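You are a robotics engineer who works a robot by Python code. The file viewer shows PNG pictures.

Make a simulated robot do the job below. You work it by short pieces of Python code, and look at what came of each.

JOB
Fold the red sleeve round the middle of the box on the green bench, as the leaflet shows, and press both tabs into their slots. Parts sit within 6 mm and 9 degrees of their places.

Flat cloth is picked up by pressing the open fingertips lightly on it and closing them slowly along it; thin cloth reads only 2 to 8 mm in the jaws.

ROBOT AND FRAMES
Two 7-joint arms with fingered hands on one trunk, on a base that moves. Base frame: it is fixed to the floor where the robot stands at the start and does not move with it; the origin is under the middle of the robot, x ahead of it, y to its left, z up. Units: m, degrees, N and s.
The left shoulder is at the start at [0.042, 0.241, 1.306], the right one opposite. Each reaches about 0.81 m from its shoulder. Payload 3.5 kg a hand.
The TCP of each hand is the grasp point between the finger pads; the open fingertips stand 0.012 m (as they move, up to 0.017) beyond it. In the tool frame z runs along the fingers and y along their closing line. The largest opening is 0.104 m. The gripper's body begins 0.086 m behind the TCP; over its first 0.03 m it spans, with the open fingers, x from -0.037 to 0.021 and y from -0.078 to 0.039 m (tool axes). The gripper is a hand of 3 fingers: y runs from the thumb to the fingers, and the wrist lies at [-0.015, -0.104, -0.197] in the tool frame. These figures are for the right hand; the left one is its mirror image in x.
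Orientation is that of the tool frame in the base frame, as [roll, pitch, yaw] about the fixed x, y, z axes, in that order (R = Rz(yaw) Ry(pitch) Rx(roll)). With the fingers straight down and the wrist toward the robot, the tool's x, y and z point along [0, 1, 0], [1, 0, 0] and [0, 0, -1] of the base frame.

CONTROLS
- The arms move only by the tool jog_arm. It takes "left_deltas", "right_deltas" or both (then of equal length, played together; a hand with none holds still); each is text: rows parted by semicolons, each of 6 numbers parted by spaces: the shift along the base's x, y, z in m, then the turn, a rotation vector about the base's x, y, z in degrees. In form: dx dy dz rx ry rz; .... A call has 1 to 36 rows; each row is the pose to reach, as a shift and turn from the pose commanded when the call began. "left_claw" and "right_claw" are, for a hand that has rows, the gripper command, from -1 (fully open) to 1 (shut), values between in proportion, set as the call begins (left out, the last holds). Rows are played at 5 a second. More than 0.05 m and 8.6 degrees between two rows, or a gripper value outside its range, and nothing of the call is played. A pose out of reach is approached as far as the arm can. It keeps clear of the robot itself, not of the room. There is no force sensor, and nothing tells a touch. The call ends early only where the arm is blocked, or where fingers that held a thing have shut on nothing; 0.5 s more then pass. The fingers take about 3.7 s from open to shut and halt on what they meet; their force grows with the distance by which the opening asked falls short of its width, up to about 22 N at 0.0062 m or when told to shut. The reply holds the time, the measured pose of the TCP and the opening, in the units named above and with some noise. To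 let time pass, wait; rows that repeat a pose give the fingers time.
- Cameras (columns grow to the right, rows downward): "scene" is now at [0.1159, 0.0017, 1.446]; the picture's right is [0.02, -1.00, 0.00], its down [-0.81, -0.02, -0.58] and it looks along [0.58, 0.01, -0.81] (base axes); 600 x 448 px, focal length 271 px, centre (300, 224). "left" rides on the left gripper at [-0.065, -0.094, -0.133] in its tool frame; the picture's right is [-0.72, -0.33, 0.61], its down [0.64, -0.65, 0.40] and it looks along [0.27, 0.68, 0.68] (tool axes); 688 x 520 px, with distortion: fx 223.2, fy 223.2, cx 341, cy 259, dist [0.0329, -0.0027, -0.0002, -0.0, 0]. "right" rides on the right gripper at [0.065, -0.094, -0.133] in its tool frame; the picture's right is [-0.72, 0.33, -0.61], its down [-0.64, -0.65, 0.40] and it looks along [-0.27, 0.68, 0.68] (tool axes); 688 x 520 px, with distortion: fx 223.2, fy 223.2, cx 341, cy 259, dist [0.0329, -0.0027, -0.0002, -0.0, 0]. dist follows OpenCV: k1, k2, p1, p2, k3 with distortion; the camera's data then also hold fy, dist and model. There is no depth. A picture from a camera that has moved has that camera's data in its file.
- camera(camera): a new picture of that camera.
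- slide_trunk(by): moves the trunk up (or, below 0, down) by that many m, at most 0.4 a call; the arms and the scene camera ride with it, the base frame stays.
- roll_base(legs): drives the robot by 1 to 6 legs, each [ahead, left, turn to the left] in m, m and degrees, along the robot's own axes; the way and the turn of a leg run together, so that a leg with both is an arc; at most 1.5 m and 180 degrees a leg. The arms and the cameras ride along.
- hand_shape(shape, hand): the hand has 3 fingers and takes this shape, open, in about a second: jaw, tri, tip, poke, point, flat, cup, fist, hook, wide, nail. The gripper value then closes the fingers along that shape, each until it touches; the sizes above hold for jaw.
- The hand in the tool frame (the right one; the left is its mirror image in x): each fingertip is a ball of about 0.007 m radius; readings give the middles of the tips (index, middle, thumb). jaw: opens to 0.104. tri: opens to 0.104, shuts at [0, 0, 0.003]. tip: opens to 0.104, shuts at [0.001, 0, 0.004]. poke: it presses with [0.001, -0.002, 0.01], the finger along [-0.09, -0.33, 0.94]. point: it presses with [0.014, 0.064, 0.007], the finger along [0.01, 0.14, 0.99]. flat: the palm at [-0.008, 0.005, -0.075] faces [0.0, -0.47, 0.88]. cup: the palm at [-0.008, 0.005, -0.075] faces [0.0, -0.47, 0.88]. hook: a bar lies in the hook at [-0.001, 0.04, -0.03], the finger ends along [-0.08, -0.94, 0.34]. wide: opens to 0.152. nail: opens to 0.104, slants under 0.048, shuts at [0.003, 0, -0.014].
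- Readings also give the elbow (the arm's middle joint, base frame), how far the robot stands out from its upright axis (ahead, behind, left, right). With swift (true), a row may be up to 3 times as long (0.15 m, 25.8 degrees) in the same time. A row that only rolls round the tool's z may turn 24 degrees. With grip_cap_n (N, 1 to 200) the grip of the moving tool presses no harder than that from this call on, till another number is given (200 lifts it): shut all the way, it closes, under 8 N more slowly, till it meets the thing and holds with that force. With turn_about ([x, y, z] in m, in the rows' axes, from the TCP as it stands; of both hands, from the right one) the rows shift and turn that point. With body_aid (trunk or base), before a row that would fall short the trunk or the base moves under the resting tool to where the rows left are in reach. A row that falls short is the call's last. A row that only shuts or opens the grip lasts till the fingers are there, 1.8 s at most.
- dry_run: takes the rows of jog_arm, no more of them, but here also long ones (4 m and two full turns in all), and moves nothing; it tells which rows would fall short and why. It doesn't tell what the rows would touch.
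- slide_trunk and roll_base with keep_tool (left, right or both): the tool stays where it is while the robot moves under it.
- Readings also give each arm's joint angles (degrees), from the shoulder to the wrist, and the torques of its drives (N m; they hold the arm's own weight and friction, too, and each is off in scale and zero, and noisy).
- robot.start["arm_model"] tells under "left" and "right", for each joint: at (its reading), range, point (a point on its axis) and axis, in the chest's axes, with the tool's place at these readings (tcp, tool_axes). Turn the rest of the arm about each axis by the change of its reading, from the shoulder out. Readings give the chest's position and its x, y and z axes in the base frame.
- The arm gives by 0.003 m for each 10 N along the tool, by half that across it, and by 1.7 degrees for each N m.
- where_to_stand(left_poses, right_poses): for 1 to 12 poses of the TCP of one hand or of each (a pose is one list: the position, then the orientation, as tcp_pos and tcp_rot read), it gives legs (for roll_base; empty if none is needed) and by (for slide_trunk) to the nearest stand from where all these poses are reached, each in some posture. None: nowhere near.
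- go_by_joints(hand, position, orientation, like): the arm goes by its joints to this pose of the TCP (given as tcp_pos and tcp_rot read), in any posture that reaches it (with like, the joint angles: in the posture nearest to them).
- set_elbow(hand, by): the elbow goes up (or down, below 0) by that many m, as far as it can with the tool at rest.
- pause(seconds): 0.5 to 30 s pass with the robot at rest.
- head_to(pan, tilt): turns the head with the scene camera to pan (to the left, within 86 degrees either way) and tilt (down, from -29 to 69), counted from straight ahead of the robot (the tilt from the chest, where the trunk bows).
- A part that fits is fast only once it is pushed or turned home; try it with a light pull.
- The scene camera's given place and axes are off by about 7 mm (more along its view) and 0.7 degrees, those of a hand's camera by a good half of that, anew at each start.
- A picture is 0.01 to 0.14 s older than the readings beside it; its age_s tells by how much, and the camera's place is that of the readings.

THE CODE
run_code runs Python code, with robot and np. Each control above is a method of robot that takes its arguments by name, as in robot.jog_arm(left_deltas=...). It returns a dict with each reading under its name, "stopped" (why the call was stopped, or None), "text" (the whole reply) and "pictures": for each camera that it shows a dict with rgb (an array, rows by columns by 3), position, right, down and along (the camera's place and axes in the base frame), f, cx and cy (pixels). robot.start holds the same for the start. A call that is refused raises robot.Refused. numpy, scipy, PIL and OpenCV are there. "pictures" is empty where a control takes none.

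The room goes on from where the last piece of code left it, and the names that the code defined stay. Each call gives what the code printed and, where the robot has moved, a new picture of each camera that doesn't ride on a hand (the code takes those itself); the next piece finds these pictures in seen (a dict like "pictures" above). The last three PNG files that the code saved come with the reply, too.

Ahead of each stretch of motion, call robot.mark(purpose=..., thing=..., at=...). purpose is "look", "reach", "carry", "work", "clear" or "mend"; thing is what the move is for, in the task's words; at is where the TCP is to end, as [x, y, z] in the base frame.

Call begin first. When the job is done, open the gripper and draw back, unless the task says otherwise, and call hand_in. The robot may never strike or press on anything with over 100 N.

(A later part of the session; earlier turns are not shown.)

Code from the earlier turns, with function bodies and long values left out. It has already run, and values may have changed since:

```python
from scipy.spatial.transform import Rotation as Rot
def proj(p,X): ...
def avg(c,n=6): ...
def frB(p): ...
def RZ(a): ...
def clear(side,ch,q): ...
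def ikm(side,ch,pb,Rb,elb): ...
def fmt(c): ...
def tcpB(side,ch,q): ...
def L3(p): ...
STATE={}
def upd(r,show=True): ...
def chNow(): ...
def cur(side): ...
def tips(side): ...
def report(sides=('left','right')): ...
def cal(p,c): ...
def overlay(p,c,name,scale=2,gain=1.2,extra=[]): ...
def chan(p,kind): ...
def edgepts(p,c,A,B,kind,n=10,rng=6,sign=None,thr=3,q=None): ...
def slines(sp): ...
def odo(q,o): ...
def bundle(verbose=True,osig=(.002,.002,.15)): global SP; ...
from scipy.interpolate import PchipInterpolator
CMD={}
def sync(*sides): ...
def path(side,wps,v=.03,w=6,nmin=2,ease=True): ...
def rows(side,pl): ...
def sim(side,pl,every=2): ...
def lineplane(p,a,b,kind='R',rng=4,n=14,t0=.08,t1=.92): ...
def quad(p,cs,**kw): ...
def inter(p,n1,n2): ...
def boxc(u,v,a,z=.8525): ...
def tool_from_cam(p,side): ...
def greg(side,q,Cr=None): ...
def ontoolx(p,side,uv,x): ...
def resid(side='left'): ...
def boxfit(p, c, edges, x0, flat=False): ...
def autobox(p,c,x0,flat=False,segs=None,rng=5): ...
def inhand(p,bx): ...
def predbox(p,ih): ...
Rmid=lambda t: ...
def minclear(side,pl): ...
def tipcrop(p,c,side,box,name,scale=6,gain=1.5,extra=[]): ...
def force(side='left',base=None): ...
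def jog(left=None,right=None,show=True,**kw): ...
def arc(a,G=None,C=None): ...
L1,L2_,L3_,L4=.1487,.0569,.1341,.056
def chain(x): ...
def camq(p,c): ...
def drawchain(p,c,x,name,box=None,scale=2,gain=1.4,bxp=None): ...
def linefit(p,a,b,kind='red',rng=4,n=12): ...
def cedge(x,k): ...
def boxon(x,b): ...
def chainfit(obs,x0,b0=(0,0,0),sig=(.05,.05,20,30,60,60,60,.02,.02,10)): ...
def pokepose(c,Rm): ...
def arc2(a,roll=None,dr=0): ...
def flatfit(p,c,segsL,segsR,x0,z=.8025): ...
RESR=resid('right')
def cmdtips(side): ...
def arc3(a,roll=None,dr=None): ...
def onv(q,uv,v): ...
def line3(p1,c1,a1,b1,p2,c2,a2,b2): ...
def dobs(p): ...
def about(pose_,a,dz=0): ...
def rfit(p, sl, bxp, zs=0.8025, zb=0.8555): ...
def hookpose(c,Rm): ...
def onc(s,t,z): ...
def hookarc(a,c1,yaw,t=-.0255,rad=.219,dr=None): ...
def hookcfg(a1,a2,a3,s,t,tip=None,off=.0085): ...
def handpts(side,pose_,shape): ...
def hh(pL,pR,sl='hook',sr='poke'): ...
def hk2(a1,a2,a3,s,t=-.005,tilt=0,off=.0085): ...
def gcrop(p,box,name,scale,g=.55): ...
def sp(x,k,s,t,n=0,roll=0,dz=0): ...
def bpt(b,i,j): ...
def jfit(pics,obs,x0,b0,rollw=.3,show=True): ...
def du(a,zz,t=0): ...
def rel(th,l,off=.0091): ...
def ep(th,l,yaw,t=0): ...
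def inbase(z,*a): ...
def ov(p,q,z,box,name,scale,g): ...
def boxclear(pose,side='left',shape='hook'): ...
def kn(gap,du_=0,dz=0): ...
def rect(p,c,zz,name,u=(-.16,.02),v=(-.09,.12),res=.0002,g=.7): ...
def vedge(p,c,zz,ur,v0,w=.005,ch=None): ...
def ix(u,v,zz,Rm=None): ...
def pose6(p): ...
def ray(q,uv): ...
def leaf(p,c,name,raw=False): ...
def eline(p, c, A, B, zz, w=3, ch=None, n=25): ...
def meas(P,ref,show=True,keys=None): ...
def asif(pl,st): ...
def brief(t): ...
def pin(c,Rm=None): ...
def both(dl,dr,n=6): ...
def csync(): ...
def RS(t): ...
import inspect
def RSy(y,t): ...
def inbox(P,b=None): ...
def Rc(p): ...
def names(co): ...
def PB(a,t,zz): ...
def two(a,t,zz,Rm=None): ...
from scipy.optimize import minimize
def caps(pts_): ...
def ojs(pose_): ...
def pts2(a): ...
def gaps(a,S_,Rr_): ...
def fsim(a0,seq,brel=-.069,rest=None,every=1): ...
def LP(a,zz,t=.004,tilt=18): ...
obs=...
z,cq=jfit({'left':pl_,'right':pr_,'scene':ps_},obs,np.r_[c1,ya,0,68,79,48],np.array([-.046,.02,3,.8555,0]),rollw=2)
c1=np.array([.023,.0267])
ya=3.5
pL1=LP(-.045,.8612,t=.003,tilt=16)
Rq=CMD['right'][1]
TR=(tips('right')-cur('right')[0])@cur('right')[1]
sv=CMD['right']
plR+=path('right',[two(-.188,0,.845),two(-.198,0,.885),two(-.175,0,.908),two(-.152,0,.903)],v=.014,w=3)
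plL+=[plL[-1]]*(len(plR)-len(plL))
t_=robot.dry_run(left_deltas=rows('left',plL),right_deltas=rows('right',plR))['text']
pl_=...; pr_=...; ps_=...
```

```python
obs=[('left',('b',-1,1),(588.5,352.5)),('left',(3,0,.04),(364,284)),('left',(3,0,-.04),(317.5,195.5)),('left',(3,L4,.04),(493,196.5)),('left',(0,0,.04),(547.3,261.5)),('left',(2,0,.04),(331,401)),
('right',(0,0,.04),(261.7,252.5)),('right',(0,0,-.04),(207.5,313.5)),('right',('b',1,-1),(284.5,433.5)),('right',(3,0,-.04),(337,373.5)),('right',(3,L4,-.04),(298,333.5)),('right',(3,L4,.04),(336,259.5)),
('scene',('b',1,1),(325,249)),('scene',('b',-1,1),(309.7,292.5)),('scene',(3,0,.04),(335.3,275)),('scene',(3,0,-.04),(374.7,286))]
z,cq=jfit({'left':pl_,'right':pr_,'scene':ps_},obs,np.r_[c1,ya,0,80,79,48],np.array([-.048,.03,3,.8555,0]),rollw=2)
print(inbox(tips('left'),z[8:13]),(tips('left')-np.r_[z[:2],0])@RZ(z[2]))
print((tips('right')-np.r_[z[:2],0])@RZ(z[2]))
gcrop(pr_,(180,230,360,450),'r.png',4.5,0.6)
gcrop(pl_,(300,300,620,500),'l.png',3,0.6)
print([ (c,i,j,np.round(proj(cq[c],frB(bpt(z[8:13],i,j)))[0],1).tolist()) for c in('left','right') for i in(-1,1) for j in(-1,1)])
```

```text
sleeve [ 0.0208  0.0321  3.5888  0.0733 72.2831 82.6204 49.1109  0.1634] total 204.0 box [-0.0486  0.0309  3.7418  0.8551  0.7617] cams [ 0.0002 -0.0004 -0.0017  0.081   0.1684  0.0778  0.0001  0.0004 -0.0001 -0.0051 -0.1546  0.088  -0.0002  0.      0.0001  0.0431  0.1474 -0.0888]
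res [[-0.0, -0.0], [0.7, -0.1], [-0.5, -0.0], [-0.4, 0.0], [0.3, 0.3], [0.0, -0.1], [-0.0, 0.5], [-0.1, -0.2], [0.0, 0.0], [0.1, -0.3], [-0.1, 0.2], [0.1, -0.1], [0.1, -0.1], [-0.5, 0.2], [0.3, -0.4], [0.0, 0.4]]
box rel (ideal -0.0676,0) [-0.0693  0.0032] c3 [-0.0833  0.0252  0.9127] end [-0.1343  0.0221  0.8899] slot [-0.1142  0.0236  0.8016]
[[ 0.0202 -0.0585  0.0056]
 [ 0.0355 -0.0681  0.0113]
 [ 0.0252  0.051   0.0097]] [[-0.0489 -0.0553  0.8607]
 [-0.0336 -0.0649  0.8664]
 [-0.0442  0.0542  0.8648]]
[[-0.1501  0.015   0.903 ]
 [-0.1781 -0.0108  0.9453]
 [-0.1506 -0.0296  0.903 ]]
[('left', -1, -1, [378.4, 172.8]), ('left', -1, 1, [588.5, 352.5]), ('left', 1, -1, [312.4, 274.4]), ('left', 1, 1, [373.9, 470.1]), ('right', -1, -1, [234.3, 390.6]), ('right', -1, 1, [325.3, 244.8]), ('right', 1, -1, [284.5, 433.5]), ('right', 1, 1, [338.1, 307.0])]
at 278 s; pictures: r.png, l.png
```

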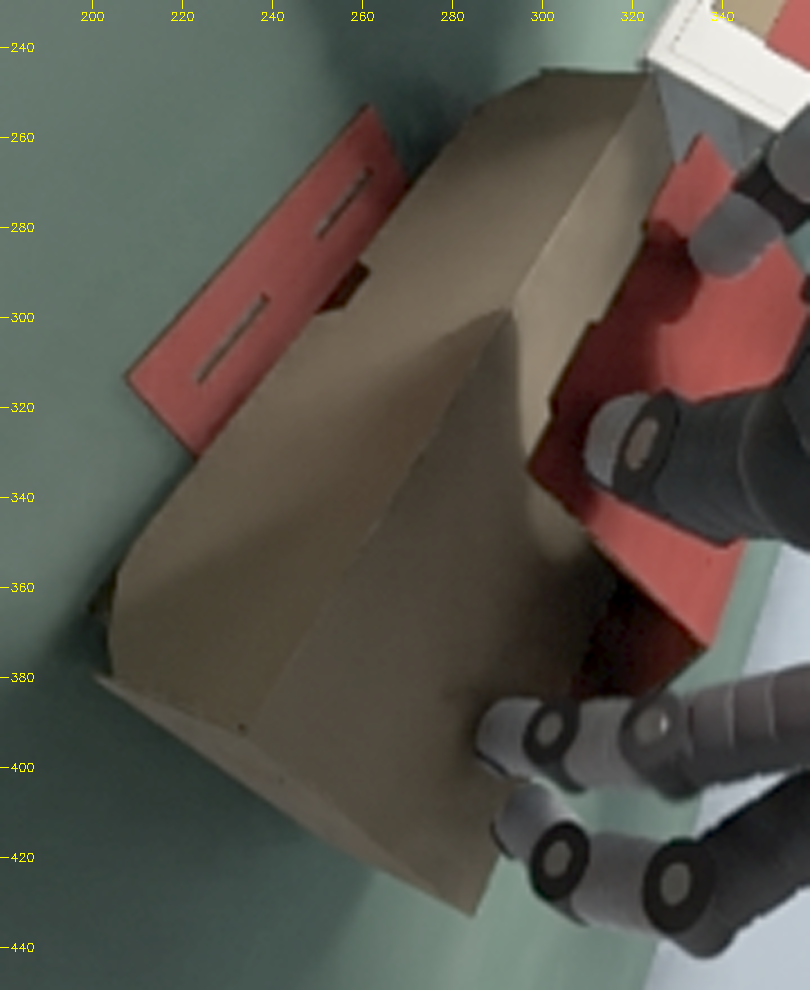

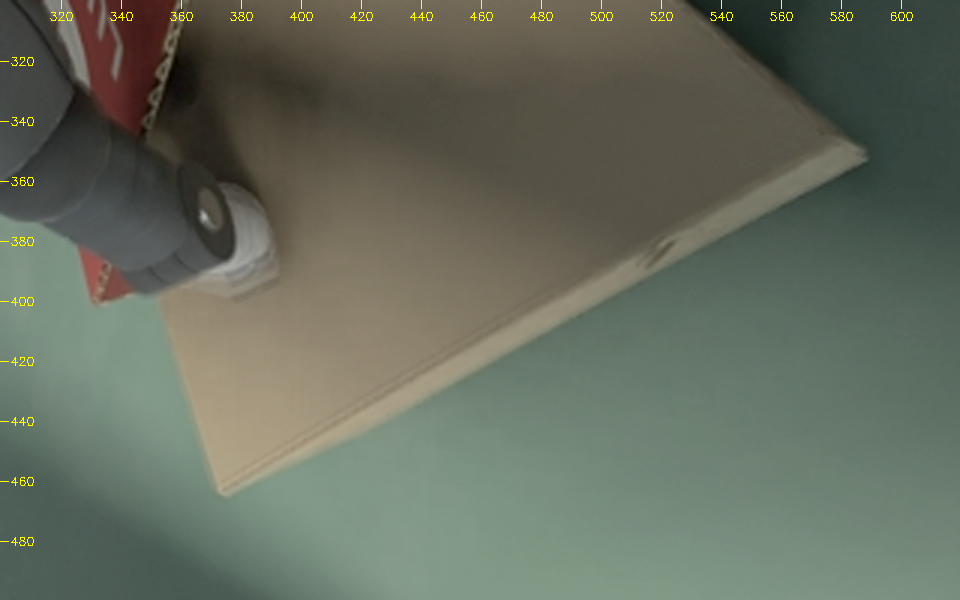

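```python
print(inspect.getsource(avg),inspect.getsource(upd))
for i in range(4):
    r=robot.camera(camera='left')
    if i==0:print([k for k in r])
    try:
        upd(r,False);print(STATE.get('time'),np.round(cur('left')[0],4),np.round(tips('left'),4).tolist(),force('left'))
    except Exception as e: print(e)
pl_=avg('left',3); pr_=avg('right',3); ps_=avg('scene',3)
gcrop(pl_,(280,120,640,490),'l.png',2.7,0.7)
gcrop(pr_,(180,230,360,450),'r.png',4.5,0.6)
gcrop(ps_,(295,220,415,330),'s.png',7,0.8)
```

```text
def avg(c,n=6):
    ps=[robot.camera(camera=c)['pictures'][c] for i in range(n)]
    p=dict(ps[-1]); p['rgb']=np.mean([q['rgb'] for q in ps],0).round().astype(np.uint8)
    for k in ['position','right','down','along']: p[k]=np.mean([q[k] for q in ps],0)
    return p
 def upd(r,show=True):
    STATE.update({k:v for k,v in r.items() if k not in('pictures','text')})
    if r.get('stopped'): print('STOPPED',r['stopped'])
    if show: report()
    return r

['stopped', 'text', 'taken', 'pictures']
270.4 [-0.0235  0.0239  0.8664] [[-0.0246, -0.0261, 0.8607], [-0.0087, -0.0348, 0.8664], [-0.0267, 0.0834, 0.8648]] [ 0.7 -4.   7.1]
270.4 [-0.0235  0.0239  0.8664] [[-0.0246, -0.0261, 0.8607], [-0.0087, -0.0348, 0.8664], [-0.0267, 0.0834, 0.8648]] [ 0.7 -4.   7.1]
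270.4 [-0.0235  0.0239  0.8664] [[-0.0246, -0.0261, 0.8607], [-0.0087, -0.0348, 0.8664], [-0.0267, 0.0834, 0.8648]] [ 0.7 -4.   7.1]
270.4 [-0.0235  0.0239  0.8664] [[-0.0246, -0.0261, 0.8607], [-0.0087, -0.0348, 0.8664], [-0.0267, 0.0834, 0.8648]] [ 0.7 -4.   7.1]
at 286 s; pictures: l.png, r.png, s.png
```

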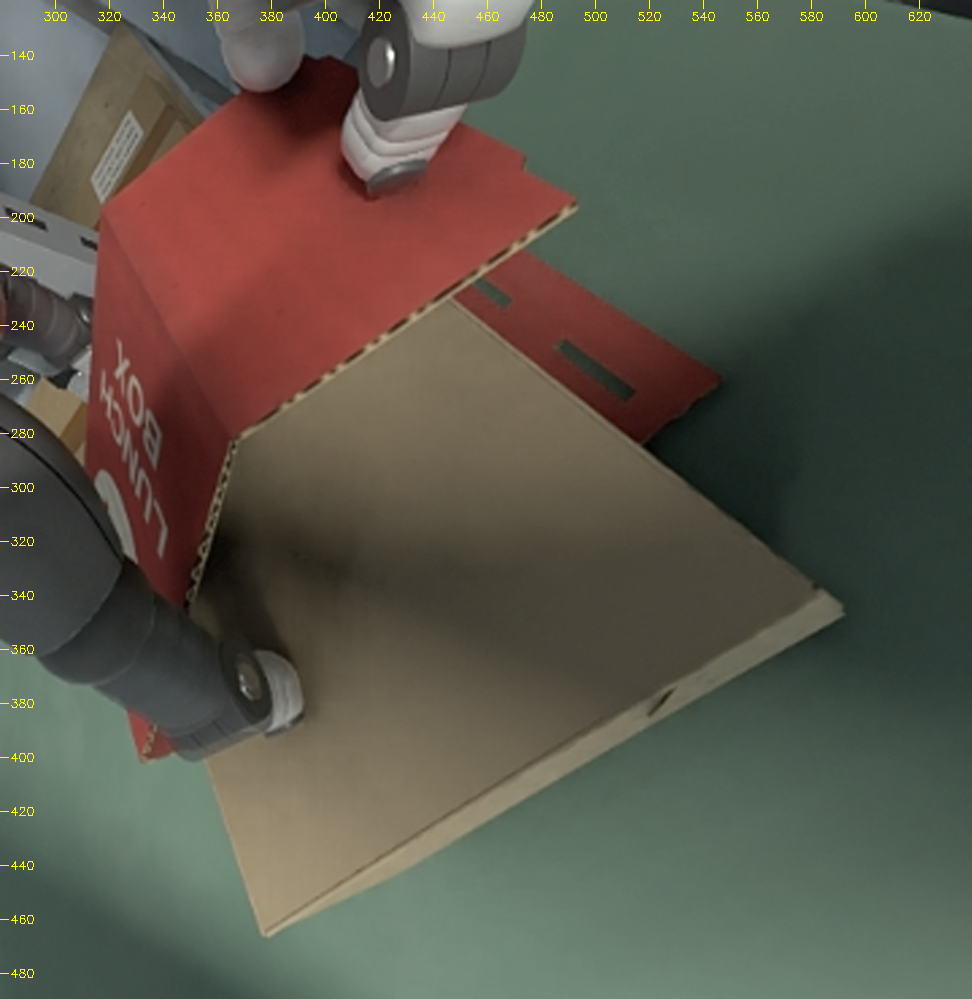

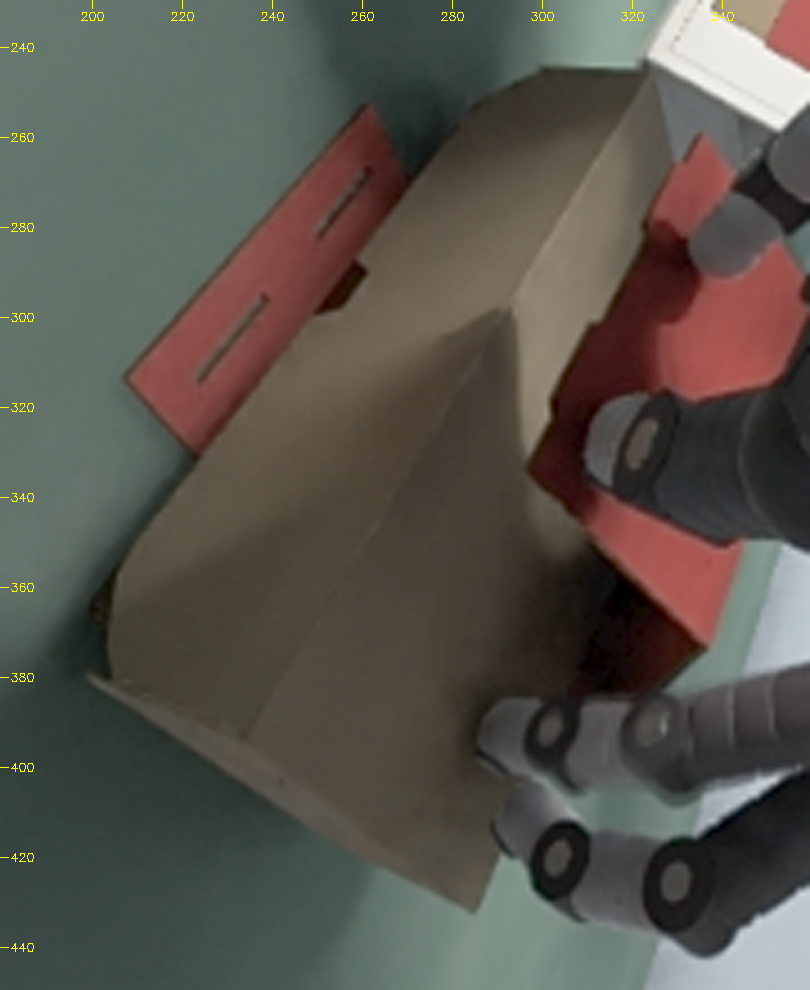

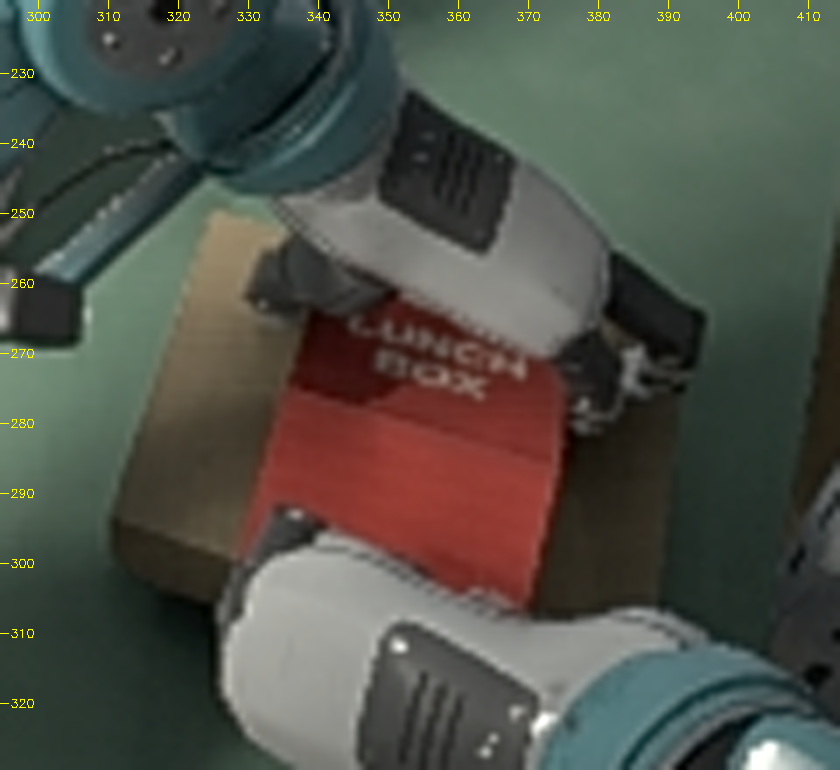

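```python
upd(robot.pause(seconds=.5));print(force('left'))
obs=[('left',('b',-1,1),(583,337)),('left',('b',1,1),(376.5,465)),('left',(3,0,.04),(365.7,283.3)),('left',(3,0,-.04),(317,195.5)),('left',(3,L4,.04),(493.3,196)),('left',(0,0,.04),(547.3,260)),('left',(2,0,.04),(331.7,402)),
('right',(0,0,.04),(261.7,252.5)),('right',(0,0,-.04),(207.3,313.5)),('right',('b',1,-1),(285.3,432.5)),('right',('b',-1,-1),(233,395)),('right',('b',-1,1),(324,245)),('right',(3,0,-.04),(337,373.5)),('right',(3,L4,-.04),(298,333.5)),('right',(3,L4,.04),(336,259.3)),
('scene',('b',1,1),(324.7,249.7)),('scene',('b',-1,1),(310,293)),('scene',(3,0,.04),(335.3,275)),('scene',(3,0,-.04),(374.7,286))]
z,cq=jfit({'left':pl_,'right':pr_,'scene':ps_},obs,z[:7],np.array([-.048,.03,3,.8555,0]),rollw=2)
print(inbox(tips('left'),z[8:13]),(tips('left')-np.r_[z[:2],0])@RZ(z[2]))
gcrop(pl_,(520,300,620,400),'l.png',9,0.6)
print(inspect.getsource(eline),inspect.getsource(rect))
```

```text
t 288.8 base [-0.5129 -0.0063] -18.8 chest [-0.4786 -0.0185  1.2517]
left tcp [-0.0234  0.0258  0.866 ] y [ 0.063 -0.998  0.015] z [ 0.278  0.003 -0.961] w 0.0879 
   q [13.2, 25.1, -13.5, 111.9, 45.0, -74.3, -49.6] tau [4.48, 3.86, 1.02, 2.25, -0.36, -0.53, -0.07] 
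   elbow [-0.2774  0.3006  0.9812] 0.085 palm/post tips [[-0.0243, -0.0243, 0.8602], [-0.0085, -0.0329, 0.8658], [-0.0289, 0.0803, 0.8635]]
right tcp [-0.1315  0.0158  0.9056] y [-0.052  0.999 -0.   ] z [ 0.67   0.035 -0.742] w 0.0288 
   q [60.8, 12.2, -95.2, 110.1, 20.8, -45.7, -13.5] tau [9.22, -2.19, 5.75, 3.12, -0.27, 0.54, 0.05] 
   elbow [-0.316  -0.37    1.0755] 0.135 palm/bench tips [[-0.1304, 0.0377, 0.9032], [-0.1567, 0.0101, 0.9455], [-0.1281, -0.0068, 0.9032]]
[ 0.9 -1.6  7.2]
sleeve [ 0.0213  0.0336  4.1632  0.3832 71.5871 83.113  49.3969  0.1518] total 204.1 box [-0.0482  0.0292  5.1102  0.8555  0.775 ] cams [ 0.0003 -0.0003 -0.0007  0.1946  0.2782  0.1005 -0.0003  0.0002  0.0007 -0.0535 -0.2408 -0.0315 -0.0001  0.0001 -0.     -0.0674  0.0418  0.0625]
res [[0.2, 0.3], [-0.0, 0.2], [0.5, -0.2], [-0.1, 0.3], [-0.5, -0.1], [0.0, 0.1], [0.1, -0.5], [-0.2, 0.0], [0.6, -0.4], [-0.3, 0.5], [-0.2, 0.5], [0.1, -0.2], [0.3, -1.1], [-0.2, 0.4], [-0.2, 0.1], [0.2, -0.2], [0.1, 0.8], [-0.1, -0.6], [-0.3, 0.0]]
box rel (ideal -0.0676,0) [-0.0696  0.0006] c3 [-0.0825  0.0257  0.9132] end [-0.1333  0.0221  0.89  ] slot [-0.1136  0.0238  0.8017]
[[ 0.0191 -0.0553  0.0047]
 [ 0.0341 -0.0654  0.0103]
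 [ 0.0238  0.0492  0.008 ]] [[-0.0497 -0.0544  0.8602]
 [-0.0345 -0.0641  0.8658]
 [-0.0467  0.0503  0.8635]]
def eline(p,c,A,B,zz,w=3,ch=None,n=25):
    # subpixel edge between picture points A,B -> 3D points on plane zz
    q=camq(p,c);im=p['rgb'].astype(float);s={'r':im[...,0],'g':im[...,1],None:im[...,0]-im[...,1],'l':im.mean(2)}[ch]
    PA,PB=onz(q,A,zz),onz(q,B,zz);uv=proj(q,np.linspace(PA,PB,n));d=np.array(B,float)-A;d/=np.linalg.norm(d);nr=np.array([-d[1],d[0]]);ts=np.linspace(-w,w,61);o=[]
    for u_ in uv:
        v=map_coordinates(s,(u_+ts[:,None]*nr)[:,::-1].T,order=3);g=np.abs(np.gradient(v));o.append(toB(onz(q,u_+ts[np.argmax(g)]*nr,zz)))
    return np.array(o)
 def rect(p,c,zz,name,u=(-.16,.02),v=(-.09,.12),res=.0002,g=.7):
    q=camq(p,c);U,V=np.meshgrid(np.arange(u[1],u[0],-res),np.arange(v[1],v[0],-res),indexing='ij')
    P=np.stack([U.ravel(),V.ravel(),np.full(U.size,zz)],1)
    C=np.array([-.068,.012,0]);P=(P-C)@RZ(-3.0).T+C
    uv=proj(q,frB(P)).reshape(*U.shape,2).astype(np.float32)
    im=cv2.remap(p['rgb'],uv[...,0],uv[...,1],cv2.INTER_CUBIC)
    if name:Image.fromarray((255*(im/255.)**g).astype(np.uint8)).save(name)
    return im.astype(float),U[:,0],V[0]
at 289 s; pictures: scene, l.png
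```

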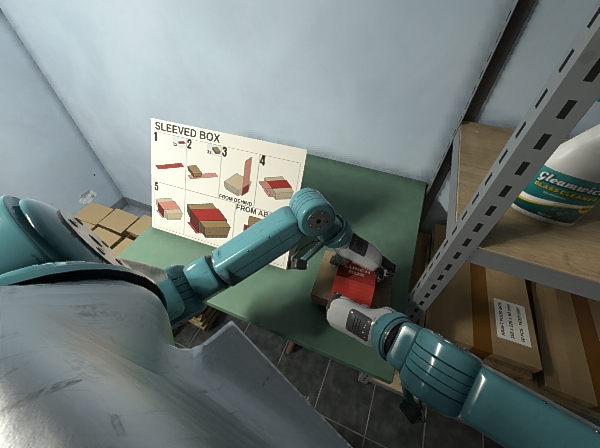

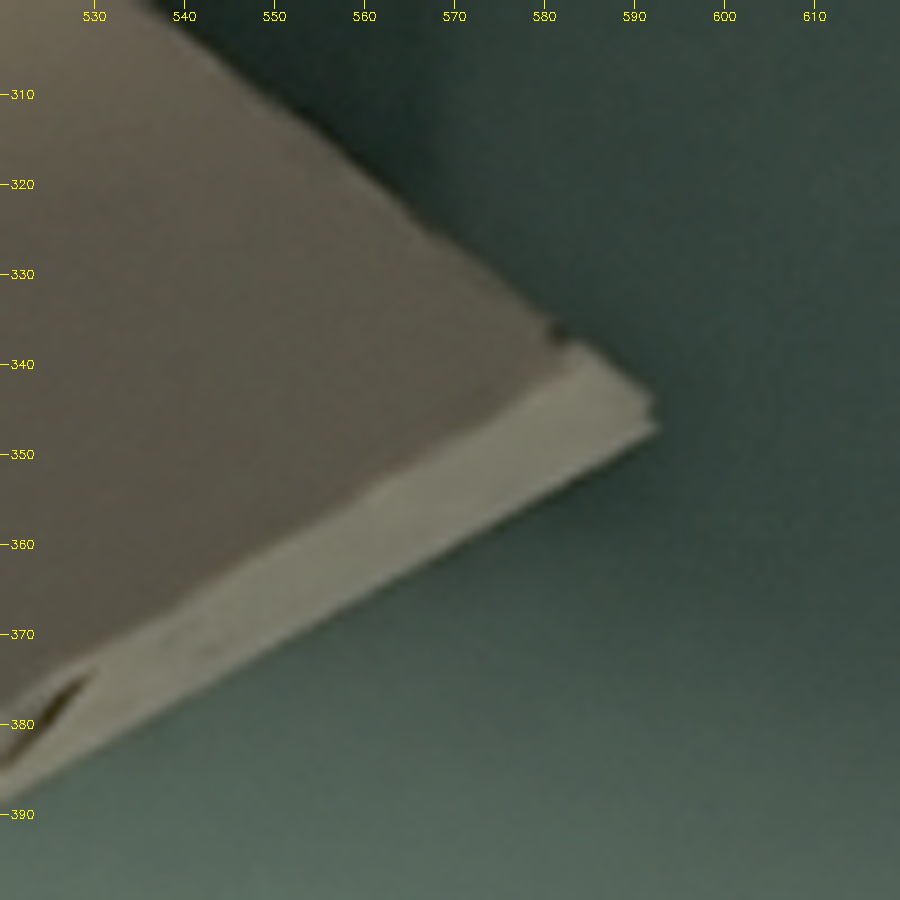

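```python
c1=np.array([.0211,.033]);ya=3.9
LL=np.array([L2_,L3_,L4])
def sim2(a0,rest0,W,mub,mue,brel=-.0696,show=None,rb=.007):
    a=np.array(a0,float);rest=np.array(rest0,float);TY=23.;KK=.03/TY*np.pi/180;kp=2e4
    P0,d0=pts2(a);th_=P0[1]+d0[1]*.075+np.array([d0[1][1],-d0[1][0]])*.0115
    def cons(P,d,w):
        o=[]
        for C,r_,side,ks,mu in((w,rb,1,(1,2),mub),(np.array([brel-.0628,.8555]),0,-1,(1,),mue),(np.array([brel-.0628,.8555]),0,-1,(2,),mue),(np.array([brel+.0628,.8555]),0,-1,(0,),mue),(np.array([brel+.0628,.8555]),0,-1,(1,),mue),(th_,.01,1,(1,),mub)):
            best=None
            for k in ks:
                q=C-P[k];s=q@d[k];n_=q[0]*d[k][1]-q[1]*d[k][0];sc=min(max(s,0),LL[k])
                g=(np.hypot(n_,s-sc) if side>0 else -n_)-r_-.0015
                if best is None or g<best[0]:best=(g,s+LL[:k].sum(),mu,k,sc,C)
            o.append(best)
        return o
    N=np.zeros(6);wp=W[0];out=[]
    for i,w in enumerate(W):
        Pp,dp=pts2(a);cp=cons(Pp,dp,wp)
        for it in range(2):
            def E(b):
                P,d=pts2(b);e=abs(b-rest);v=KK*np.where(e<TY,e*e/2,TY*e-TY*TY/2).sum()+.35*(LL*(P[:-1,1]+P[1:,1])/2).sum()
                for c,c0,n_ in zip(cons(P,d,w),cp,N):
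                    v+=kp/2*min(c[0],0)**2
                    if n_>0:
                        k=c0[3];m0=Pp[k]+dp[k]*c0[4];m=P[k]+d[k]*c0[4];nr=c0[5]-m0;nr=nr/np.linalg.norm(nr)
                        sl=((c[5]-c0[5])-(m-m0))@[nr[1],-nr[0]];v+=c[2]*n_*np.sqrt(sl*sl+4e-10)
                return v*1e4+1e-3*((b-a)**2).sum()
            b=minimize(E,a if it==0 else b,method='BFGS',options={'maxiter':40,'gtol':1e-3}).x
            N=.5*N+.5*np.array([-kp*min(c[0],0) for c in cons(*pts2(b),w)])
        a=b;e=a-rest;rest=rest+e-np.clip(e,-TY,TY);wp=w;P,d=pts2(a)
        out.append(np.r_[w,a,P[2],P[3]+d[2]*.0025,N[:3],cons(P,d,w)[0][1]-LL[:2].sum()])
    out=np.array(out)
    if show:
        for o in list(out[::show])+[out[-1]]:print('ball',np.round(o[:2],4),np.round(o[2:5]),'c3',np.round(o[5:7],4),'tab',np.round(o[7:9],4),'N',np.round(o[9:12],1),'s',round(o[12],3))
    return out
def wayp(way,step=.001):
    way=np.array(way);s_=np.r_[0,np.cumsum(np.linalg.norm(np.diff(way,axis=0),axis=1))];return PchipInterpolator(s_,way)(np.linspace(0,s_[-1],int(s_[-1]/step)))
import time;t0=time.time()
W=wayp([[-.150,.903],[-.143,.89],[-.148,.865],[-.152,.845],[-.150,.836],[-.1437,.828]])
for mub,mue in((.3,.5),(.9,.5)):
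    print(mub,mue);sim2(z[4:7],[60,61,48.5],W,mub,mue,show=7)
print(time.time()-t0)
```

```text
0.3 0.5
ball [-0.15   0.903] [75. 79. 51.] c3 [-0.1062  0.9145] tab [-0.159   0.8893] N [0.1 0.  0. ] s 0.044
ball [-0.1453  0.8969] [72. 83. 57.] c3 [-0.104   0.9123] tab [-0.1539  0.8817] N [0.2 0.  0. ] s 0.043
ball [-0.143   0.8905] [70. 87. 58.] c3 [-0.1032  0.9079] tab [-0.1512  0.8745] N [0.3 0.  0. ] s 0.043
ball [-0.1436  0.8838] [69. 90. 58.] c3 [-0.105   0.9025] tab [-0.1516  0.8671] N [0.3 0.  0. ] s 0.042
ball [-0.1451  0.8768] [70. 92. 58.] c3 [-0.1077  0.8966] tab [-0.1529  0.8594] N [0.3 0.  0. ] s 0.041
ball [-0.1469  0.8697] [71. 94. 57.] c3 [-0.1107  0.8906] tab [-0.1544  0.8518] N [0.3 0.  0. ] s 0.041
ball [-0.1485  0.8627] [72. 95. 56.] c3 [-0.1133  0.8847] tab [-0.1556  0.8442] N [0.2 0.  0. ] s 0.041
ball [-0.1503  0.8558] [74. 97. 55.] c3 [-0.1161  0.8786] tab [-0.157   0.8368] N [0.2 0.  0. ] s 0.04
ball [-0.1517  0.8488] [76. 97. 55.] c3 [-0.1188  0.8729] tab [-0.1578  0.8293] N [0.2 0.  0.1] s 0.04
ball [-0.1517  0.8418] [80. 93. 68.] c3 [-0.1226  0.8754] tab [-0.1518  0.8247] N [1.2 0.  1.3] s 0.044
ball [-0.1496  0.8351] [84. 88. 80.] c3 [-0.1266  0.8771] tab [-0.1452  0.8217] N [1.5 0.  1.7] s 0.047
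ball [-0.1453  0.8294] [89. 83. 92.] c3 [-0.1312  0.878 ] tab [-0.1379  0.8199] N [1.4 0.  1.8] s 0.05
ball [-0.1437  0.828 ] [90. 81. 96.] c3 [-0.1326  0.8781] tab [-0.1357  0.8197] N [1.4 0.  1.8] s 0.051
0.9 0.5
ball [-0.15   0.903] [75. 80. 51.] c3 [-0.1058  0.9143] tab [-0.1588  0.8895] N [0. 0. 0.] s 0.045
ball [-0.1453  0.8969] [72. 83. 56.] c3 [-0.1041  0.9122] tab [-0.154   0.8816] N [0.2 0.  0. ] s 0.043
ball [-0.143   0.8905] [70. 87. 58.] c3 [-0.1033  0.9079] tab [-0.1512  0.8745] N [0.3 0.  0. ] s 0.043
ball [-0.1436  0.8838] [69. 90. 58.] c3 [-0.1049  0.9026] tab [-0.1514  0.8672] N [0.3 0.  0. ] s 0.042
ball [-0.1451  0.8768] [70. 92. 58.] c3 [-0.1075  0.8969] tab [-0.1526  0.8596] N [0.3 0.  0. ] s 0.042
ball [-0.1469  0.8697] [71. 94. 57.] c3 [-0.1103  0.8909] tab [-0.154   0.8521] N [0.3 0.  0. ] s 0.041
ball [-0.1485  0.8627] [72. 95. 57.] c3 [-0.1129  0.885 ] tab [-0.1552  0.8446] N [0.2 0.  0. ] s 0.041
ball [-0.1503  0.8558] [73. 97. 56.] c3 [-0.1157  0.879 ] tab [-0.1566  0.8372] N [0.2 0.  0. ] s 0.041
ball [-0.1517  0.8488] [75. 97. 56.] c3 [-0.1185  0.8733] tab [-0.1574  0.8297] N [0.3 0.  0.1] s 0.04
ball [-0.1517  0.8418] [82. 93. 66.] c3 [-0.125   0.8712] tab [-0.1542  0.8205] N [1.1 0.  1.2] s 0.039
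ball [-0.1496  0.8351] [86. 90. 76.] c3 [-0.1298  0.8677] tab [-0.1484  0.8122] N [1.3 0.  1.5] s 0.037
ball [-0.1453  0.8294] [89. 89. 86.] c3 [-0.1329  0.8638] tab [-0.1396  0.8056] N [1.2 0.  1.4] s 0.036
ball [-0.1437  0.828 ] [89. 89. 89.] c3 [-0.1335  0.8625] tab [-0.1365  0.8041] N [1.1 0.  1.4] s 0.035
2.9324488639831543
at 289 s; pictures: none, as the robot has not moved
```

```python
ways={'A':[[-.122,.92],[-.120,.90],[-.126,.878],[-.133,.867],[-.141,.859],[-.1455,.848],[-.1465,.836],[-.1437,.828]],
'B':[[-.128,.92],[-.126,.90],[-.131,.875],[-.137,.864],[-.143,.855],[-.1455,.845],[-.146,.836],[-.1437,.828]],
'C':[[-.122,.92],[-.118,.90],[-.122,.878],[-.129,.869],[-.139,.863],[-.1435,.853],[-.1445,.84],[-.1437,.828]]}
for k,w in ways.items():
    W=wayp(w)
    for mub,mue in((.3,.3),(.3,.6),(.6,.6),(.9,.5)):
        o=sim2(z[4:7],[60,61,48.5],W,mub,mue)
        j=np.where(o[:,7]<-.150)[0][-1]
        print(k,mub,mue,'at lip edge tab z',round(o[j,8],4),'ball',np.round(o[j,:2],3),'| end',np.round(o[-1,2:5]),'c3',np.round(o[-1,5:7],4),'tab',np.round(o[-1,7:9],4),'s',round(o[-1,12],3),'maxN',np.round(o[:,9:12].max(0),1))
o=sim2(z[4:7],[60,61,48.5],wayp(ways['A']),.6,.6,show=6)
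Rq=RZ(.5)@CMD['right'][1]
def hh2(pR):
    A,ra=ojs(cur('left'));A=np.vstack([A,cur('left')[0]+cur('left')[1]@[-.065,-.094,-.133]]);ra=np.r_[ra,.02];B,rb=handpts('right',pR,'poke');B=np.vstack([B,pR[0]+np.array([TR[0],TR[2],[.007,.045,-.035],[0,.032,-.008]])@pR[1].T]);rb=np.r_[rb,.007,.007,.009,.008]
    return round((np.linalg.norm(A[:,None]-B[None],axis=2)-ra[:,None]-rb[None]).min(),3)
print([hh2(two(a,0,zz)) for a,zz in ways['A']])
```

```text
A 0.3 0.3 at lip edge tab z 0.8162 ball [-0.145  0.851] | end [90. 91. 87.] c3 [-0.1338  0.857 ] tab [-0.1368  0.7985] s 0.029 maxN [11.8  0.3 11.6]
A 0.3 0.6 at lip edge tab z 0.8235 ball [-0.143  0.855] | end [90. 82. 95.] c3 [-0.1326  0.8778] tab [-0.1357  0.8194] s 0.05 maxN [11.8  0.  11.6]
A 0.6 0.6 at lip edge tab z 0.8127 ball [-0.145  0.849] | end [89. 87. 91.] c3 [-0.1332  0.8667] tab [-0.1363  0.8083] s 0.039 maxN [11.8  0.  11.6]
A 0.9 0.5 at lip edge tab z 0.801 ball [-0.146  0.845] | end [90. 91. 86.] c3 [-0.1337  0.8569] tab [-0.1368  0.7985] s 0.029 maxN [11.7  1.8 11.7]
B 0.3 0.3 at lip edge tab z 0.8177 ball [-0.143  0.854] | end [90. 91. 87.] c3 [-0.1338  0.857 ] tab [-0.1368  0.7985] s 0.029 maxN [13.   0.4 13. ]
B 0.3 0.6 at lip edge tab z 0.823 ball [-0.143  0.856] | end [90. 82. 95.] c3 [-0.1327  0.8771] tab [-0.1358  0.8187] s 0.05 maxN [13.1  0.  13. ]
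B 0.6 0.6 at lip edge tab z 0.8159 ball [-0.144  0.853] | end [89. 86. 92.] c3 [-0.1331  0.8692] tab [-0.1361  0.8108] s 0.042 maxN [13.  0. 13.]
B 0.9 0.5 at lip edge tab z 0.8008 ball [-0.145  0.846] | end [90. 91. 86.] c3 [-0.1337  0.8569] tab [-0.1368  0.7985] s 0.029 maxN [13.   1.5 13. ]
C 0.3 0.3 at lip edge tab z 0.8191 ball [-0.143  0.854] | end [90. 91. 87.] c3 [-0.1338  0.857 ] tab [-0.1368  0.7985] s 0.029 maxN [6.4 0.5 6.7]
C 0.3 0.6 at lip edge tab z 0.8297 ball [-0.142  0.857] | end [90. 79. 97.] c3 [-0.1323  0.8827] tab [-0.1355  0.8243] s 0.055 maxN [7.3 0.  7.6]
C 0.6 0.6 at lip edge tab z 0.8174 ball [-0.143  0.854] | end [89. 85. 92.] c3 [-0.1331  0.8701] tab [-0.1361  0.8116] s 0.043 maxN [6.3 0.  6.6]
C 0.9 0.5 at lip edge tab z 0.8011 ball [-0.144  0.851] | end [90. 91. 86.] c3 [-0.1337  0.8569] tab [-0.1368  0.7985] s 0.029 maxN [5.2 2.2 5.4]
ball [-0.122  0.92 ] [76. 78. 49.] c3 [-0.1067  0.9149] tab [-0.1606  0.892 ] N [0. 0. 0.] s 0.012
ball [-0.1208  0.9139] [74. 82. 51.] c3 [-0.1063  0.9115] tab [-0.1588  0.8856] N [0.2 0.  0. ] s 0.012
ball [-0.1202  0.9078] [71. 86. 51.] c3 [-0.106  0.906] tab [-0.1571  0.8774] N [0.3 0.  0. ] s 0.011
ball [-0.12    0.9018] [69. 91. 52.] c3 [-0.1061  0.9003] tab [-0.156   0.8697] N [0.3 0.  0. ] s 0.011
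ball [-0.1203  0.8958] [68. 94. 52.] c3 [-0.1067  0.8947] tab [-0.1552  0.862 ] N [0.3 0.  0. ] s 0.011
ball [-0.1217  0.8897] [68. 97. 51.] c3 [-0.1084  0.889 ] tab [-0.1555  0.8543] N [0.3 0.  0. ] s 0.01
ball [-0.1237  0.8838] [69. 98. 51.] c3 [-0.1106  0.8834] tab [-0.1563  0.8468] N [0.3 0.  0. ] s 0.01
ball [-0.1259  0.8782] [ 71. 100.  51.] c3 [-0.1132  0.878 ] tab [-0.1573  0.8397] N [0.3 0.  0. ] s 0.01
ball [-0.1288  0.8728] [ 73. 100.  51.] c3 [-0.1162  0.8729] tab [-0.1589  0.8329] N [0.2 0.  0. ] s 0.009
ball [-0.1324  0.8678] [ 75. 100.  42.] c3 [-0.1191  0.8672] tab [-0.1659  0.8322] N [1.7 0.  1.5] s 0.01
ball [-0.1367  0.8634] [78. 98. 40.] c3 [-0.1225  0.8641] tab [-0.1692  0.8289] N [10.2  0.  10. ] s 0.012
ball [-0.1409  0.8591] [82. 94. 60.] c3 [-0.1262  0.8666] tab [-0.1589  0.8181] N [9.3 0.  9.4] s 0.014
ball [-0.1438  0.8537] [84. 92. 69.] c3 [-0.1283  0.8672] tab [-0.1532  0.8143] N [4.7 0.  4.9] s 0.019
ball [-0.1455  0.8478] [86. 90. 74.] c3 [-0.1295  0.8673] tab [-0.1496  0.8123] N [2.9 0.  3.2] s 0.024
ball [-0.1462  0.8417] [87. 89. 79.] c3 [-0.1307  0.8673] tab [-0.1459  0.8108] N [2.  0.  2.3] s 0.029
ball [-0.1465  0.8357] [88. 89. 82.] c3 [-0.1315  0.8671] tab [-0.1432  0.8098] N [1.5 0.  1.8] s 0.034
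ball [-0.1447  0.8299] [89. 87. 88.] c3 [-0.1328  0.8669] tab [-0.1382  0.8086] N [1.3 0.  1.6] s 0.038
ball [-0.1437  0.828 ] [89. 87. 91.] c3 [-0.1332  0.8667] tab [-0.1363  0.8083] N [1.2 0.  1.5] s 0.039
[np.float64(0.024), np.float64(0.026), np.float64(0.035), np.float64(0.043), np.float64(0.051), np.float64(0.06), np.float64(0.069), np.float64(0.074)]
at 289 s; pictures: none, as the robot has not moved
```

```python
wE=[[-.150,.903],[-.137,.908],[-.1335,.897],[-.139,.872],[-.145,.855],[-.1475,.846]]
for mub,mue in((.6,.6),(.75,.55),(.9,.5)):
    o=sim2(z[4:7],[60,61,48.5],wayp(wE),mub,mue,show=100)
Rq=RZ(.5)@CMD['right'][1]
plR=path('right',[two(a,0,zz) for a,zz in wE[1:]],v=.0065,w=3)
print(len(plR),min(hh2(p_) for p_ in plR),minclear('right',plR))
robot.mark(purpose='work',thing='red sleeve',at=L3(frB(two(-.1437,0,.83)[0])))
jog(right=plR);print(force('left'),force('right',RESR))
pl_=avg('left',2); pr_=avg('right',2); ps_=avg('scene',2)
gcrop(pl_,(280,120,640,490),'l.png',2.7,0.7)
gcrop(pr_,(220,220,420,470),'r.png',4,0.6)
gcrop(ps_,(295,220,415,330),'s.png',7,0.8)
```

```text
ball [-0.15   0.903] [75. 79. 51.] c3 [-0.1061  0.9144] tab [-0.1589  0.8894] N [0.1 0.  0. ] s 0.045
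ball [-0.1475  0.846 ] [83. 91. 72.] c3 [-0.1261  0.8726] tab [-0.1504  0.8194] N [2.3 0.  2.4] s 0.033
ball [-0.15   0.903] [75. 79. 51.] c3 [-0.106   0.9143] tab [-0.1589  0.8894] N [0. 0. 0.] s 0.045
ball [-0.1475  0.846 ] [86. 91. 68.] c3 [-0.1296  0.865 ] tab [-0.1539  0.8117] N [1.9 0.  2.1] s 0.025
ball [-0.15   0.903] [75. 80. 51.] c3 [-0.1058  0.9143] tab [-0.1588  0.8895] N [0. 0. 0.] s 0.045
ball [-0.1475  0.846 ] [86. 91. 68.] c3 [-0.1297  0.8648] tab [-0.1539  0.8116] N [1.9 0.  2.1] s 0.025
15 0.032 (np.float64(0.078), 'palm', 'bench')
t 293.9 base [-0.5128 -0.0062] -18.8 chest [-0.4786 -0.0184  1.2516]
right tcp [-0.1279  0.0232  0.8479] y [-0.062  0.998 -0.003] z [ 0.669  0.04  -0.742] w 0.0301 
   q [55.6, 10.2, -98.1, 100.2, 15.5, -37.8, -14.1] tau [8.96, -3.23, 5.9, 3.41, -0.44, 0.49, 0.04] 
   elbow [-0.3276 -0.3494  1.0523] 0.078 palm/bench tips [[-0.1271, 0.0451, 0.8454], [-0.1531, 0.0173, 0.8879], [-0.1243, 0.0005, 0.8455]]
[ 1.5 -0.3  7.5] [-2.6 -2.9  1.8]
at 298 s; pictures: scene, l.png, r.png, s.png
```

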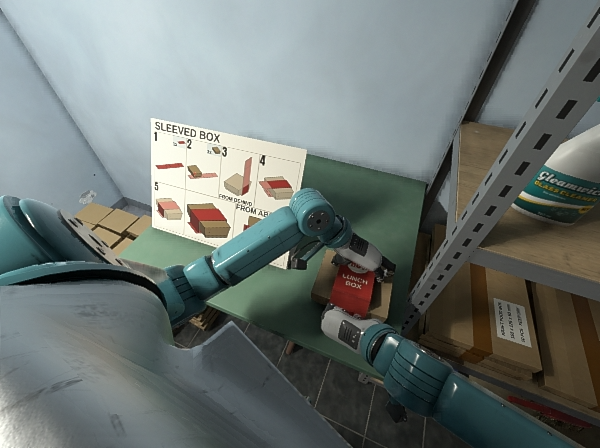

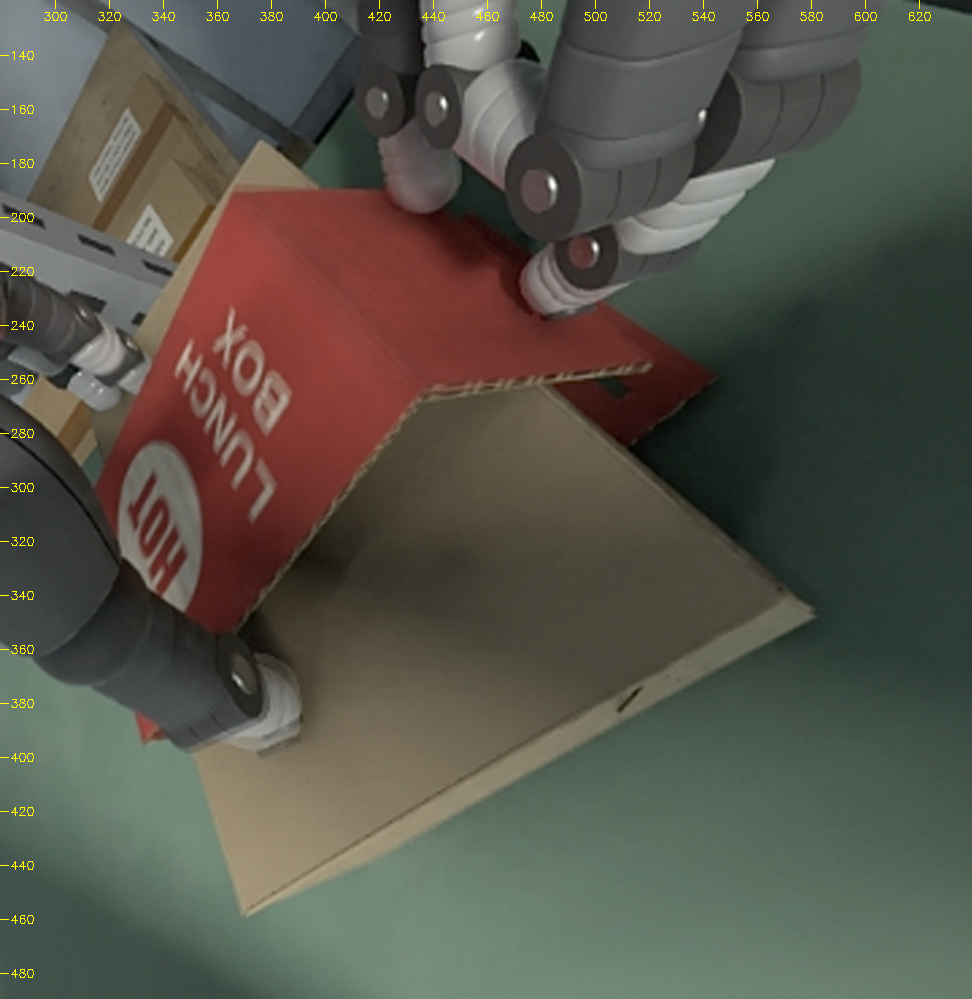

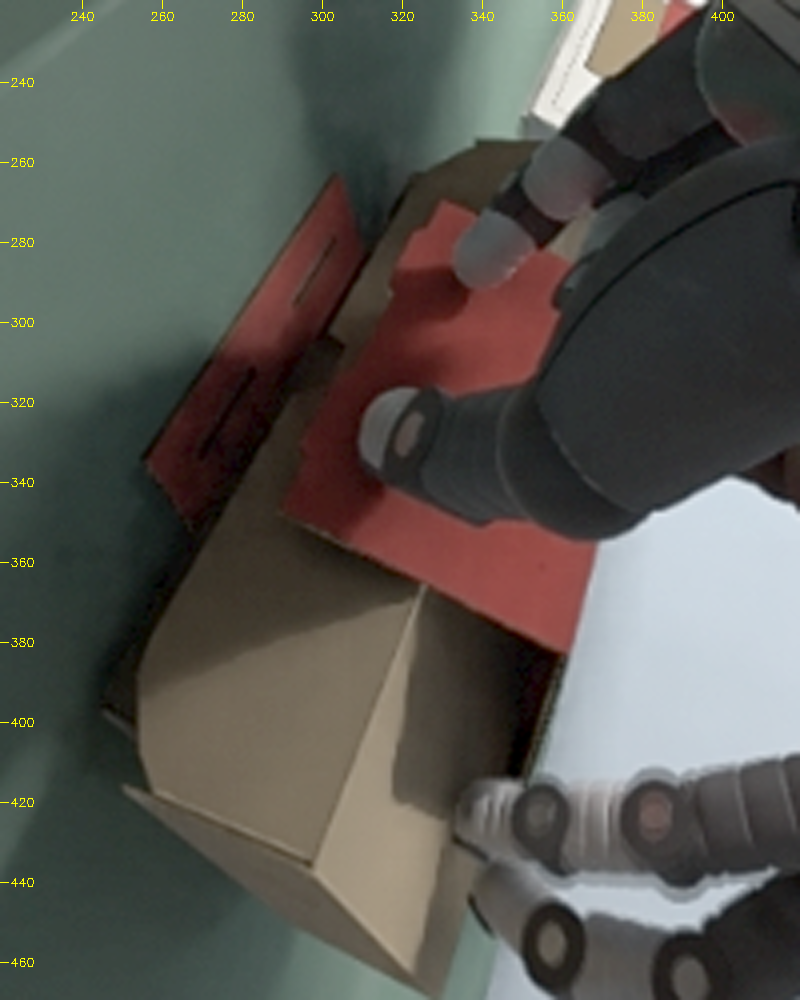

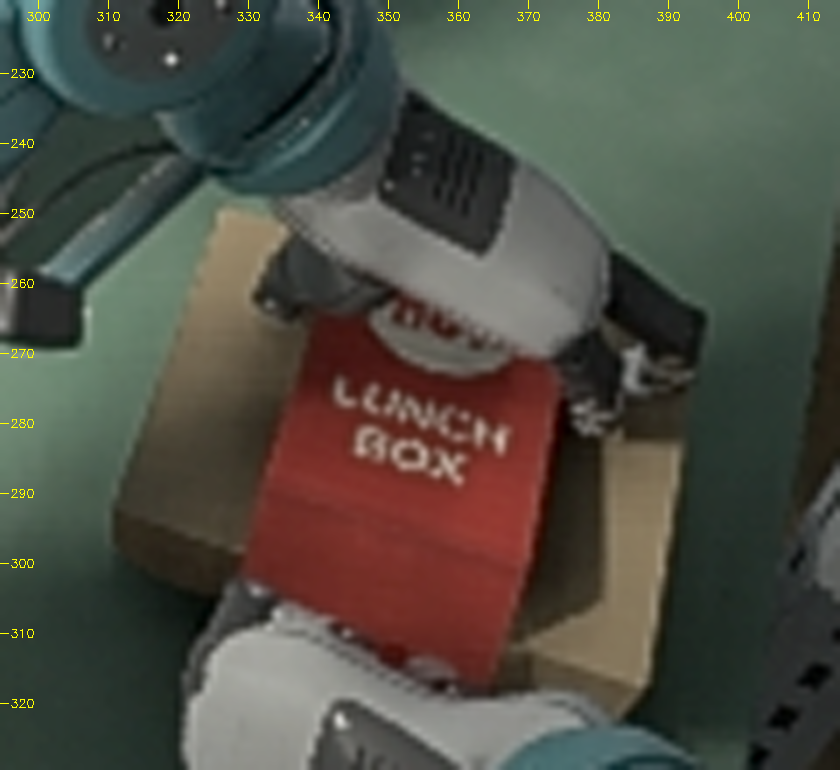

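```python
obs=[('left',('b',-1,1),(572,338)),('left',('b',1,1),(369.5,458)),('left',('b',-1,-1),(376,171)),('left',(3,0,.04),(436.5,266)),('left',(3,0,-.04),(365.5,191.5)),('left',(3,L4,.04),(521,255)),('left',(0,0,.04),(545.5,259.5)),('left',(2,0,.04),(332.5,395)),
('right',(0,0,.04),(303.5,262.5)),('right',(0,0,-.04),(255.3,334.7)),('right',('b',-1,-1),(297,437.5)),('right',(3,0,-.04),(361,383.5)),('right',(3,L4,-.04),(289.7,348)),('right',(3,L4,.04),(330.3,270)),
('scene',('b',1,1),(325.5,249.3)),('scene',('b',-1,1),(310.3,292.3)),('scene',('b',-1,-1),(387,317)),('scene',(3,0,.04),(332,289.3)),('scene',(3,0,-.04),(369.5,300.7))]
z,cq=jfit({'left':pl_,'right':pr_,'scene':ps_},obs,np.r_[c1,ya,0,80,92,68],np.array([-.048,.03,3,.8555,0]),rollw=2)
print('c3',inbase(z,3,0,0)-[L1,0,0],'end',inbase(z,3,L4,0)-[L1,0,0],(tips('right')-np.r_[z[:2],0])@RZ(z[2]))
```

```text
sleeve [ 0.0212  0.0325  4.1471  0.3638 78.0323 91.9777 75.4306  0.3386] total 245.4 box [-0.0477  0.0272  3.9441  0.8559  1.1452] cams [ 0.0004  0.0003 -0.0003 -0.2044  0.229   0.2488 -0.     -0.0001  0.0011  0.0345 -0.2853 -0.0373 -0.0004 -0.0002  0.0003 -0.07    0.0723 -0.2196]
res [[0.0, 0.5], [0.2, 0.4], [0.4, -0.5], [-0.5, 0.2], [1.2, -0.1], [-0.6, -0.6], [-0.4, -0.5], [0.3, 0.3], [-0.1, 0.0], [0.2, -0.0], [-0.3, 0.9], [-0.1, -1.1], [0.5, -0.3], [0.0, 0.4], [0.2, -0.6], [-0.2, 0.3], [0.2, 0.7], [-0.4, -0.3], [0.2, -0.1]]
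box rel (ideal -0.0676,0) [-0.0691 -0.0003] c3 [-0.0992  0.0233  0.8808] end [-0.1221  0.022   0.8298] slot [-0.1137  0.0228  0.8018]
c3 [-0.1203  0.      0.0789] end [-0.1435  0.      0.028 ] [[-0.147   0.0232  0.8454]
 [-0.1749 -0.0026  0.8879]
 [-0.1474 -0.0214  0.8455]]
at 298 s; pictures: none, as the robot has not moved
```

```python
c1=np.array([.0212,.0325]);ya=4.05
def minrot(Rm,y):
    a=np.cross(Rm[:,1],y);n_=np.linalg.norm(a)
    return Rm if n_<1e-9 else Rot.from_rotvec(a/n_*np.arctan2(n_,Rm[:,1]@y)).as_matrix()@Rm
def pose2(T_,I_,Rm,tt,ti,tT=-.021):
    # thumb (a,z) at t=tT, index (a,z); tt,ti tool-frame tips
    d=ti-tt;D=np.linalg.norm(d);pl2=np.array(I_)-T_;lat=np.sqrt(max(D*D-pl2@pl2,1e-8))
    y=du(pl2[0],pl2[1],lat)/D;yc=Rm@d/D;a=np.cross(yc,y);n_=np.linalg.norm(a)
    if n_>1e-9:Rm=Rot.from_rotvec(a/n_*np.arctan2(n_,yc@y)).as_matrix()@Rm
    return (PB(T_[0],tT,T_[1])-Rm@tt,Rm)
T0=np.array([-.1474,.8457]);Iw=np.array([[-.147,.8457],[-.139,.868],[-.127,.893],[-.118,.8945],[-.110,.889]])
s_=np.r_[0,np.cumsum(np.linalg.norm(np.diff(Iw,axis=0),axis=1))]
fr=np.cumsum([.3,.6,.9,1,1,1,1,1,1,.9,.8,.7,.6,.4]);Iz=PchipInterpolator(s_,Iw)(fr/fr[-1]*s_[-1])
plR=[];Rm=CMD['right'][1]
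for i,I_ in enumerate(Iz):
    D=min(.072,.0447+.0056*(i+1));w=(D-.0447)/(.072-.0447)
    p_=pose2(T0,I_,Rm,np.array([0,-D/2,.003]),np.array([.0003+.0017*w,D/2,.003]));Rm=p_[1];plR.append(p_)
print([round(np.degrees(Rot.from_matrix(b[1]@a[1].T).magnitude()),1) for a,b in zip([CMD['right']]+plR,plR)])
print(np.round(Rm.T,2),min(hh2(p_) for p_ in plR));sim('right',plR,3)
tt,ti=np.array([0,-.036,.003]),np.array([.002,.036,.003]);ex=[]
for T_,I_ in(((-.1516,.8313),(-.118,.875)),((-.1432,.824),(-.123,.873)),((-.1432,.818),(-.123,.8665))):
    p_=pose2(np.array(T_),I_,Rm,tt,ti);Rm=p_[1];ex.append(p_)
print(np.round(Rm.T,2),minclear('right',plR+ex),robot.dry_run(right_deltas=rows('right',plR+ex))['text'])
```

```text
[np.float64(2.9), np.float64(3.9), np.float64(5.0), np.float64(4.8), np.float64(4.3), np.float64(5.9), np.float64(6.7), np.float64(6.6), np.float64(5.6), np.float64(4.5), np.float64(5.3), np.float64(3.5), np.float64(3.1), np.float64(2.4)]
[[-0.61  0.74 -0.27]
 [ 0.49  0.62  0.61]
 [ 0.62  0.24 -0.75]] 0.033
  0 [-0.127  0.026  0.849] [ 54.  11. -97. 100.  14. -36. -13.] 0.0 [-0.335 -0.351  1.046] 0.079 palm/bench
  3 [-0.125  0.033  0.857] [ 45.  13. -89.  99.   7. -27.  -8.] 0.0 [-0.371 -0.354  1.018] 0.085 cam/bench
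  6 [-0.121  0.031  0.866] [ 32.  15. -78.  97.  -0. -14.  -3.] 0.0 [-0.422 -0.348  0.986] 0.078 cam/bench
  9 [-0.116  0.024  0.872] [ 19.  13. -65.  96.  -3.  -6.  -0.] 0.0 [-0.472 -0.318  0.961] 0.079 palm/bench
  12 [-0.109  0.022  0.871] [ 13.   8. -59.  98.  -5. -17.  -0.] 0.0 [-0.49  -0.285  0.952] 0.086 palm/bench
  13 [-0.108  0.023  0.87 ] [ 14.   7. -59.  99.  -5. -21.  -0.] 0.0 [-0.487 -0.282  0.952] 0.089 palm/bench
every row is in reach
right fingertips at the last pose, as now bent (base frame): [[0.465, -0.089, 0.88], [0.439, -0.135, 0.904], [0.453, -0.124, 0.853]]
[[-0.68  0.63 -0.38]
 [ 0.25  0.69  0.68]
 [ 0.69  0.37 -0.62]] (np.float64(0.05), 'palm', 'bench') every row is in reach
right fingertips at the last pose, as now bent (base frame): [[0.454, -0.089, 0.857], [0.434, -0.14, 0.873], [0.453, -0.122, 0.826]]
at 301 s; pictures: scene
```

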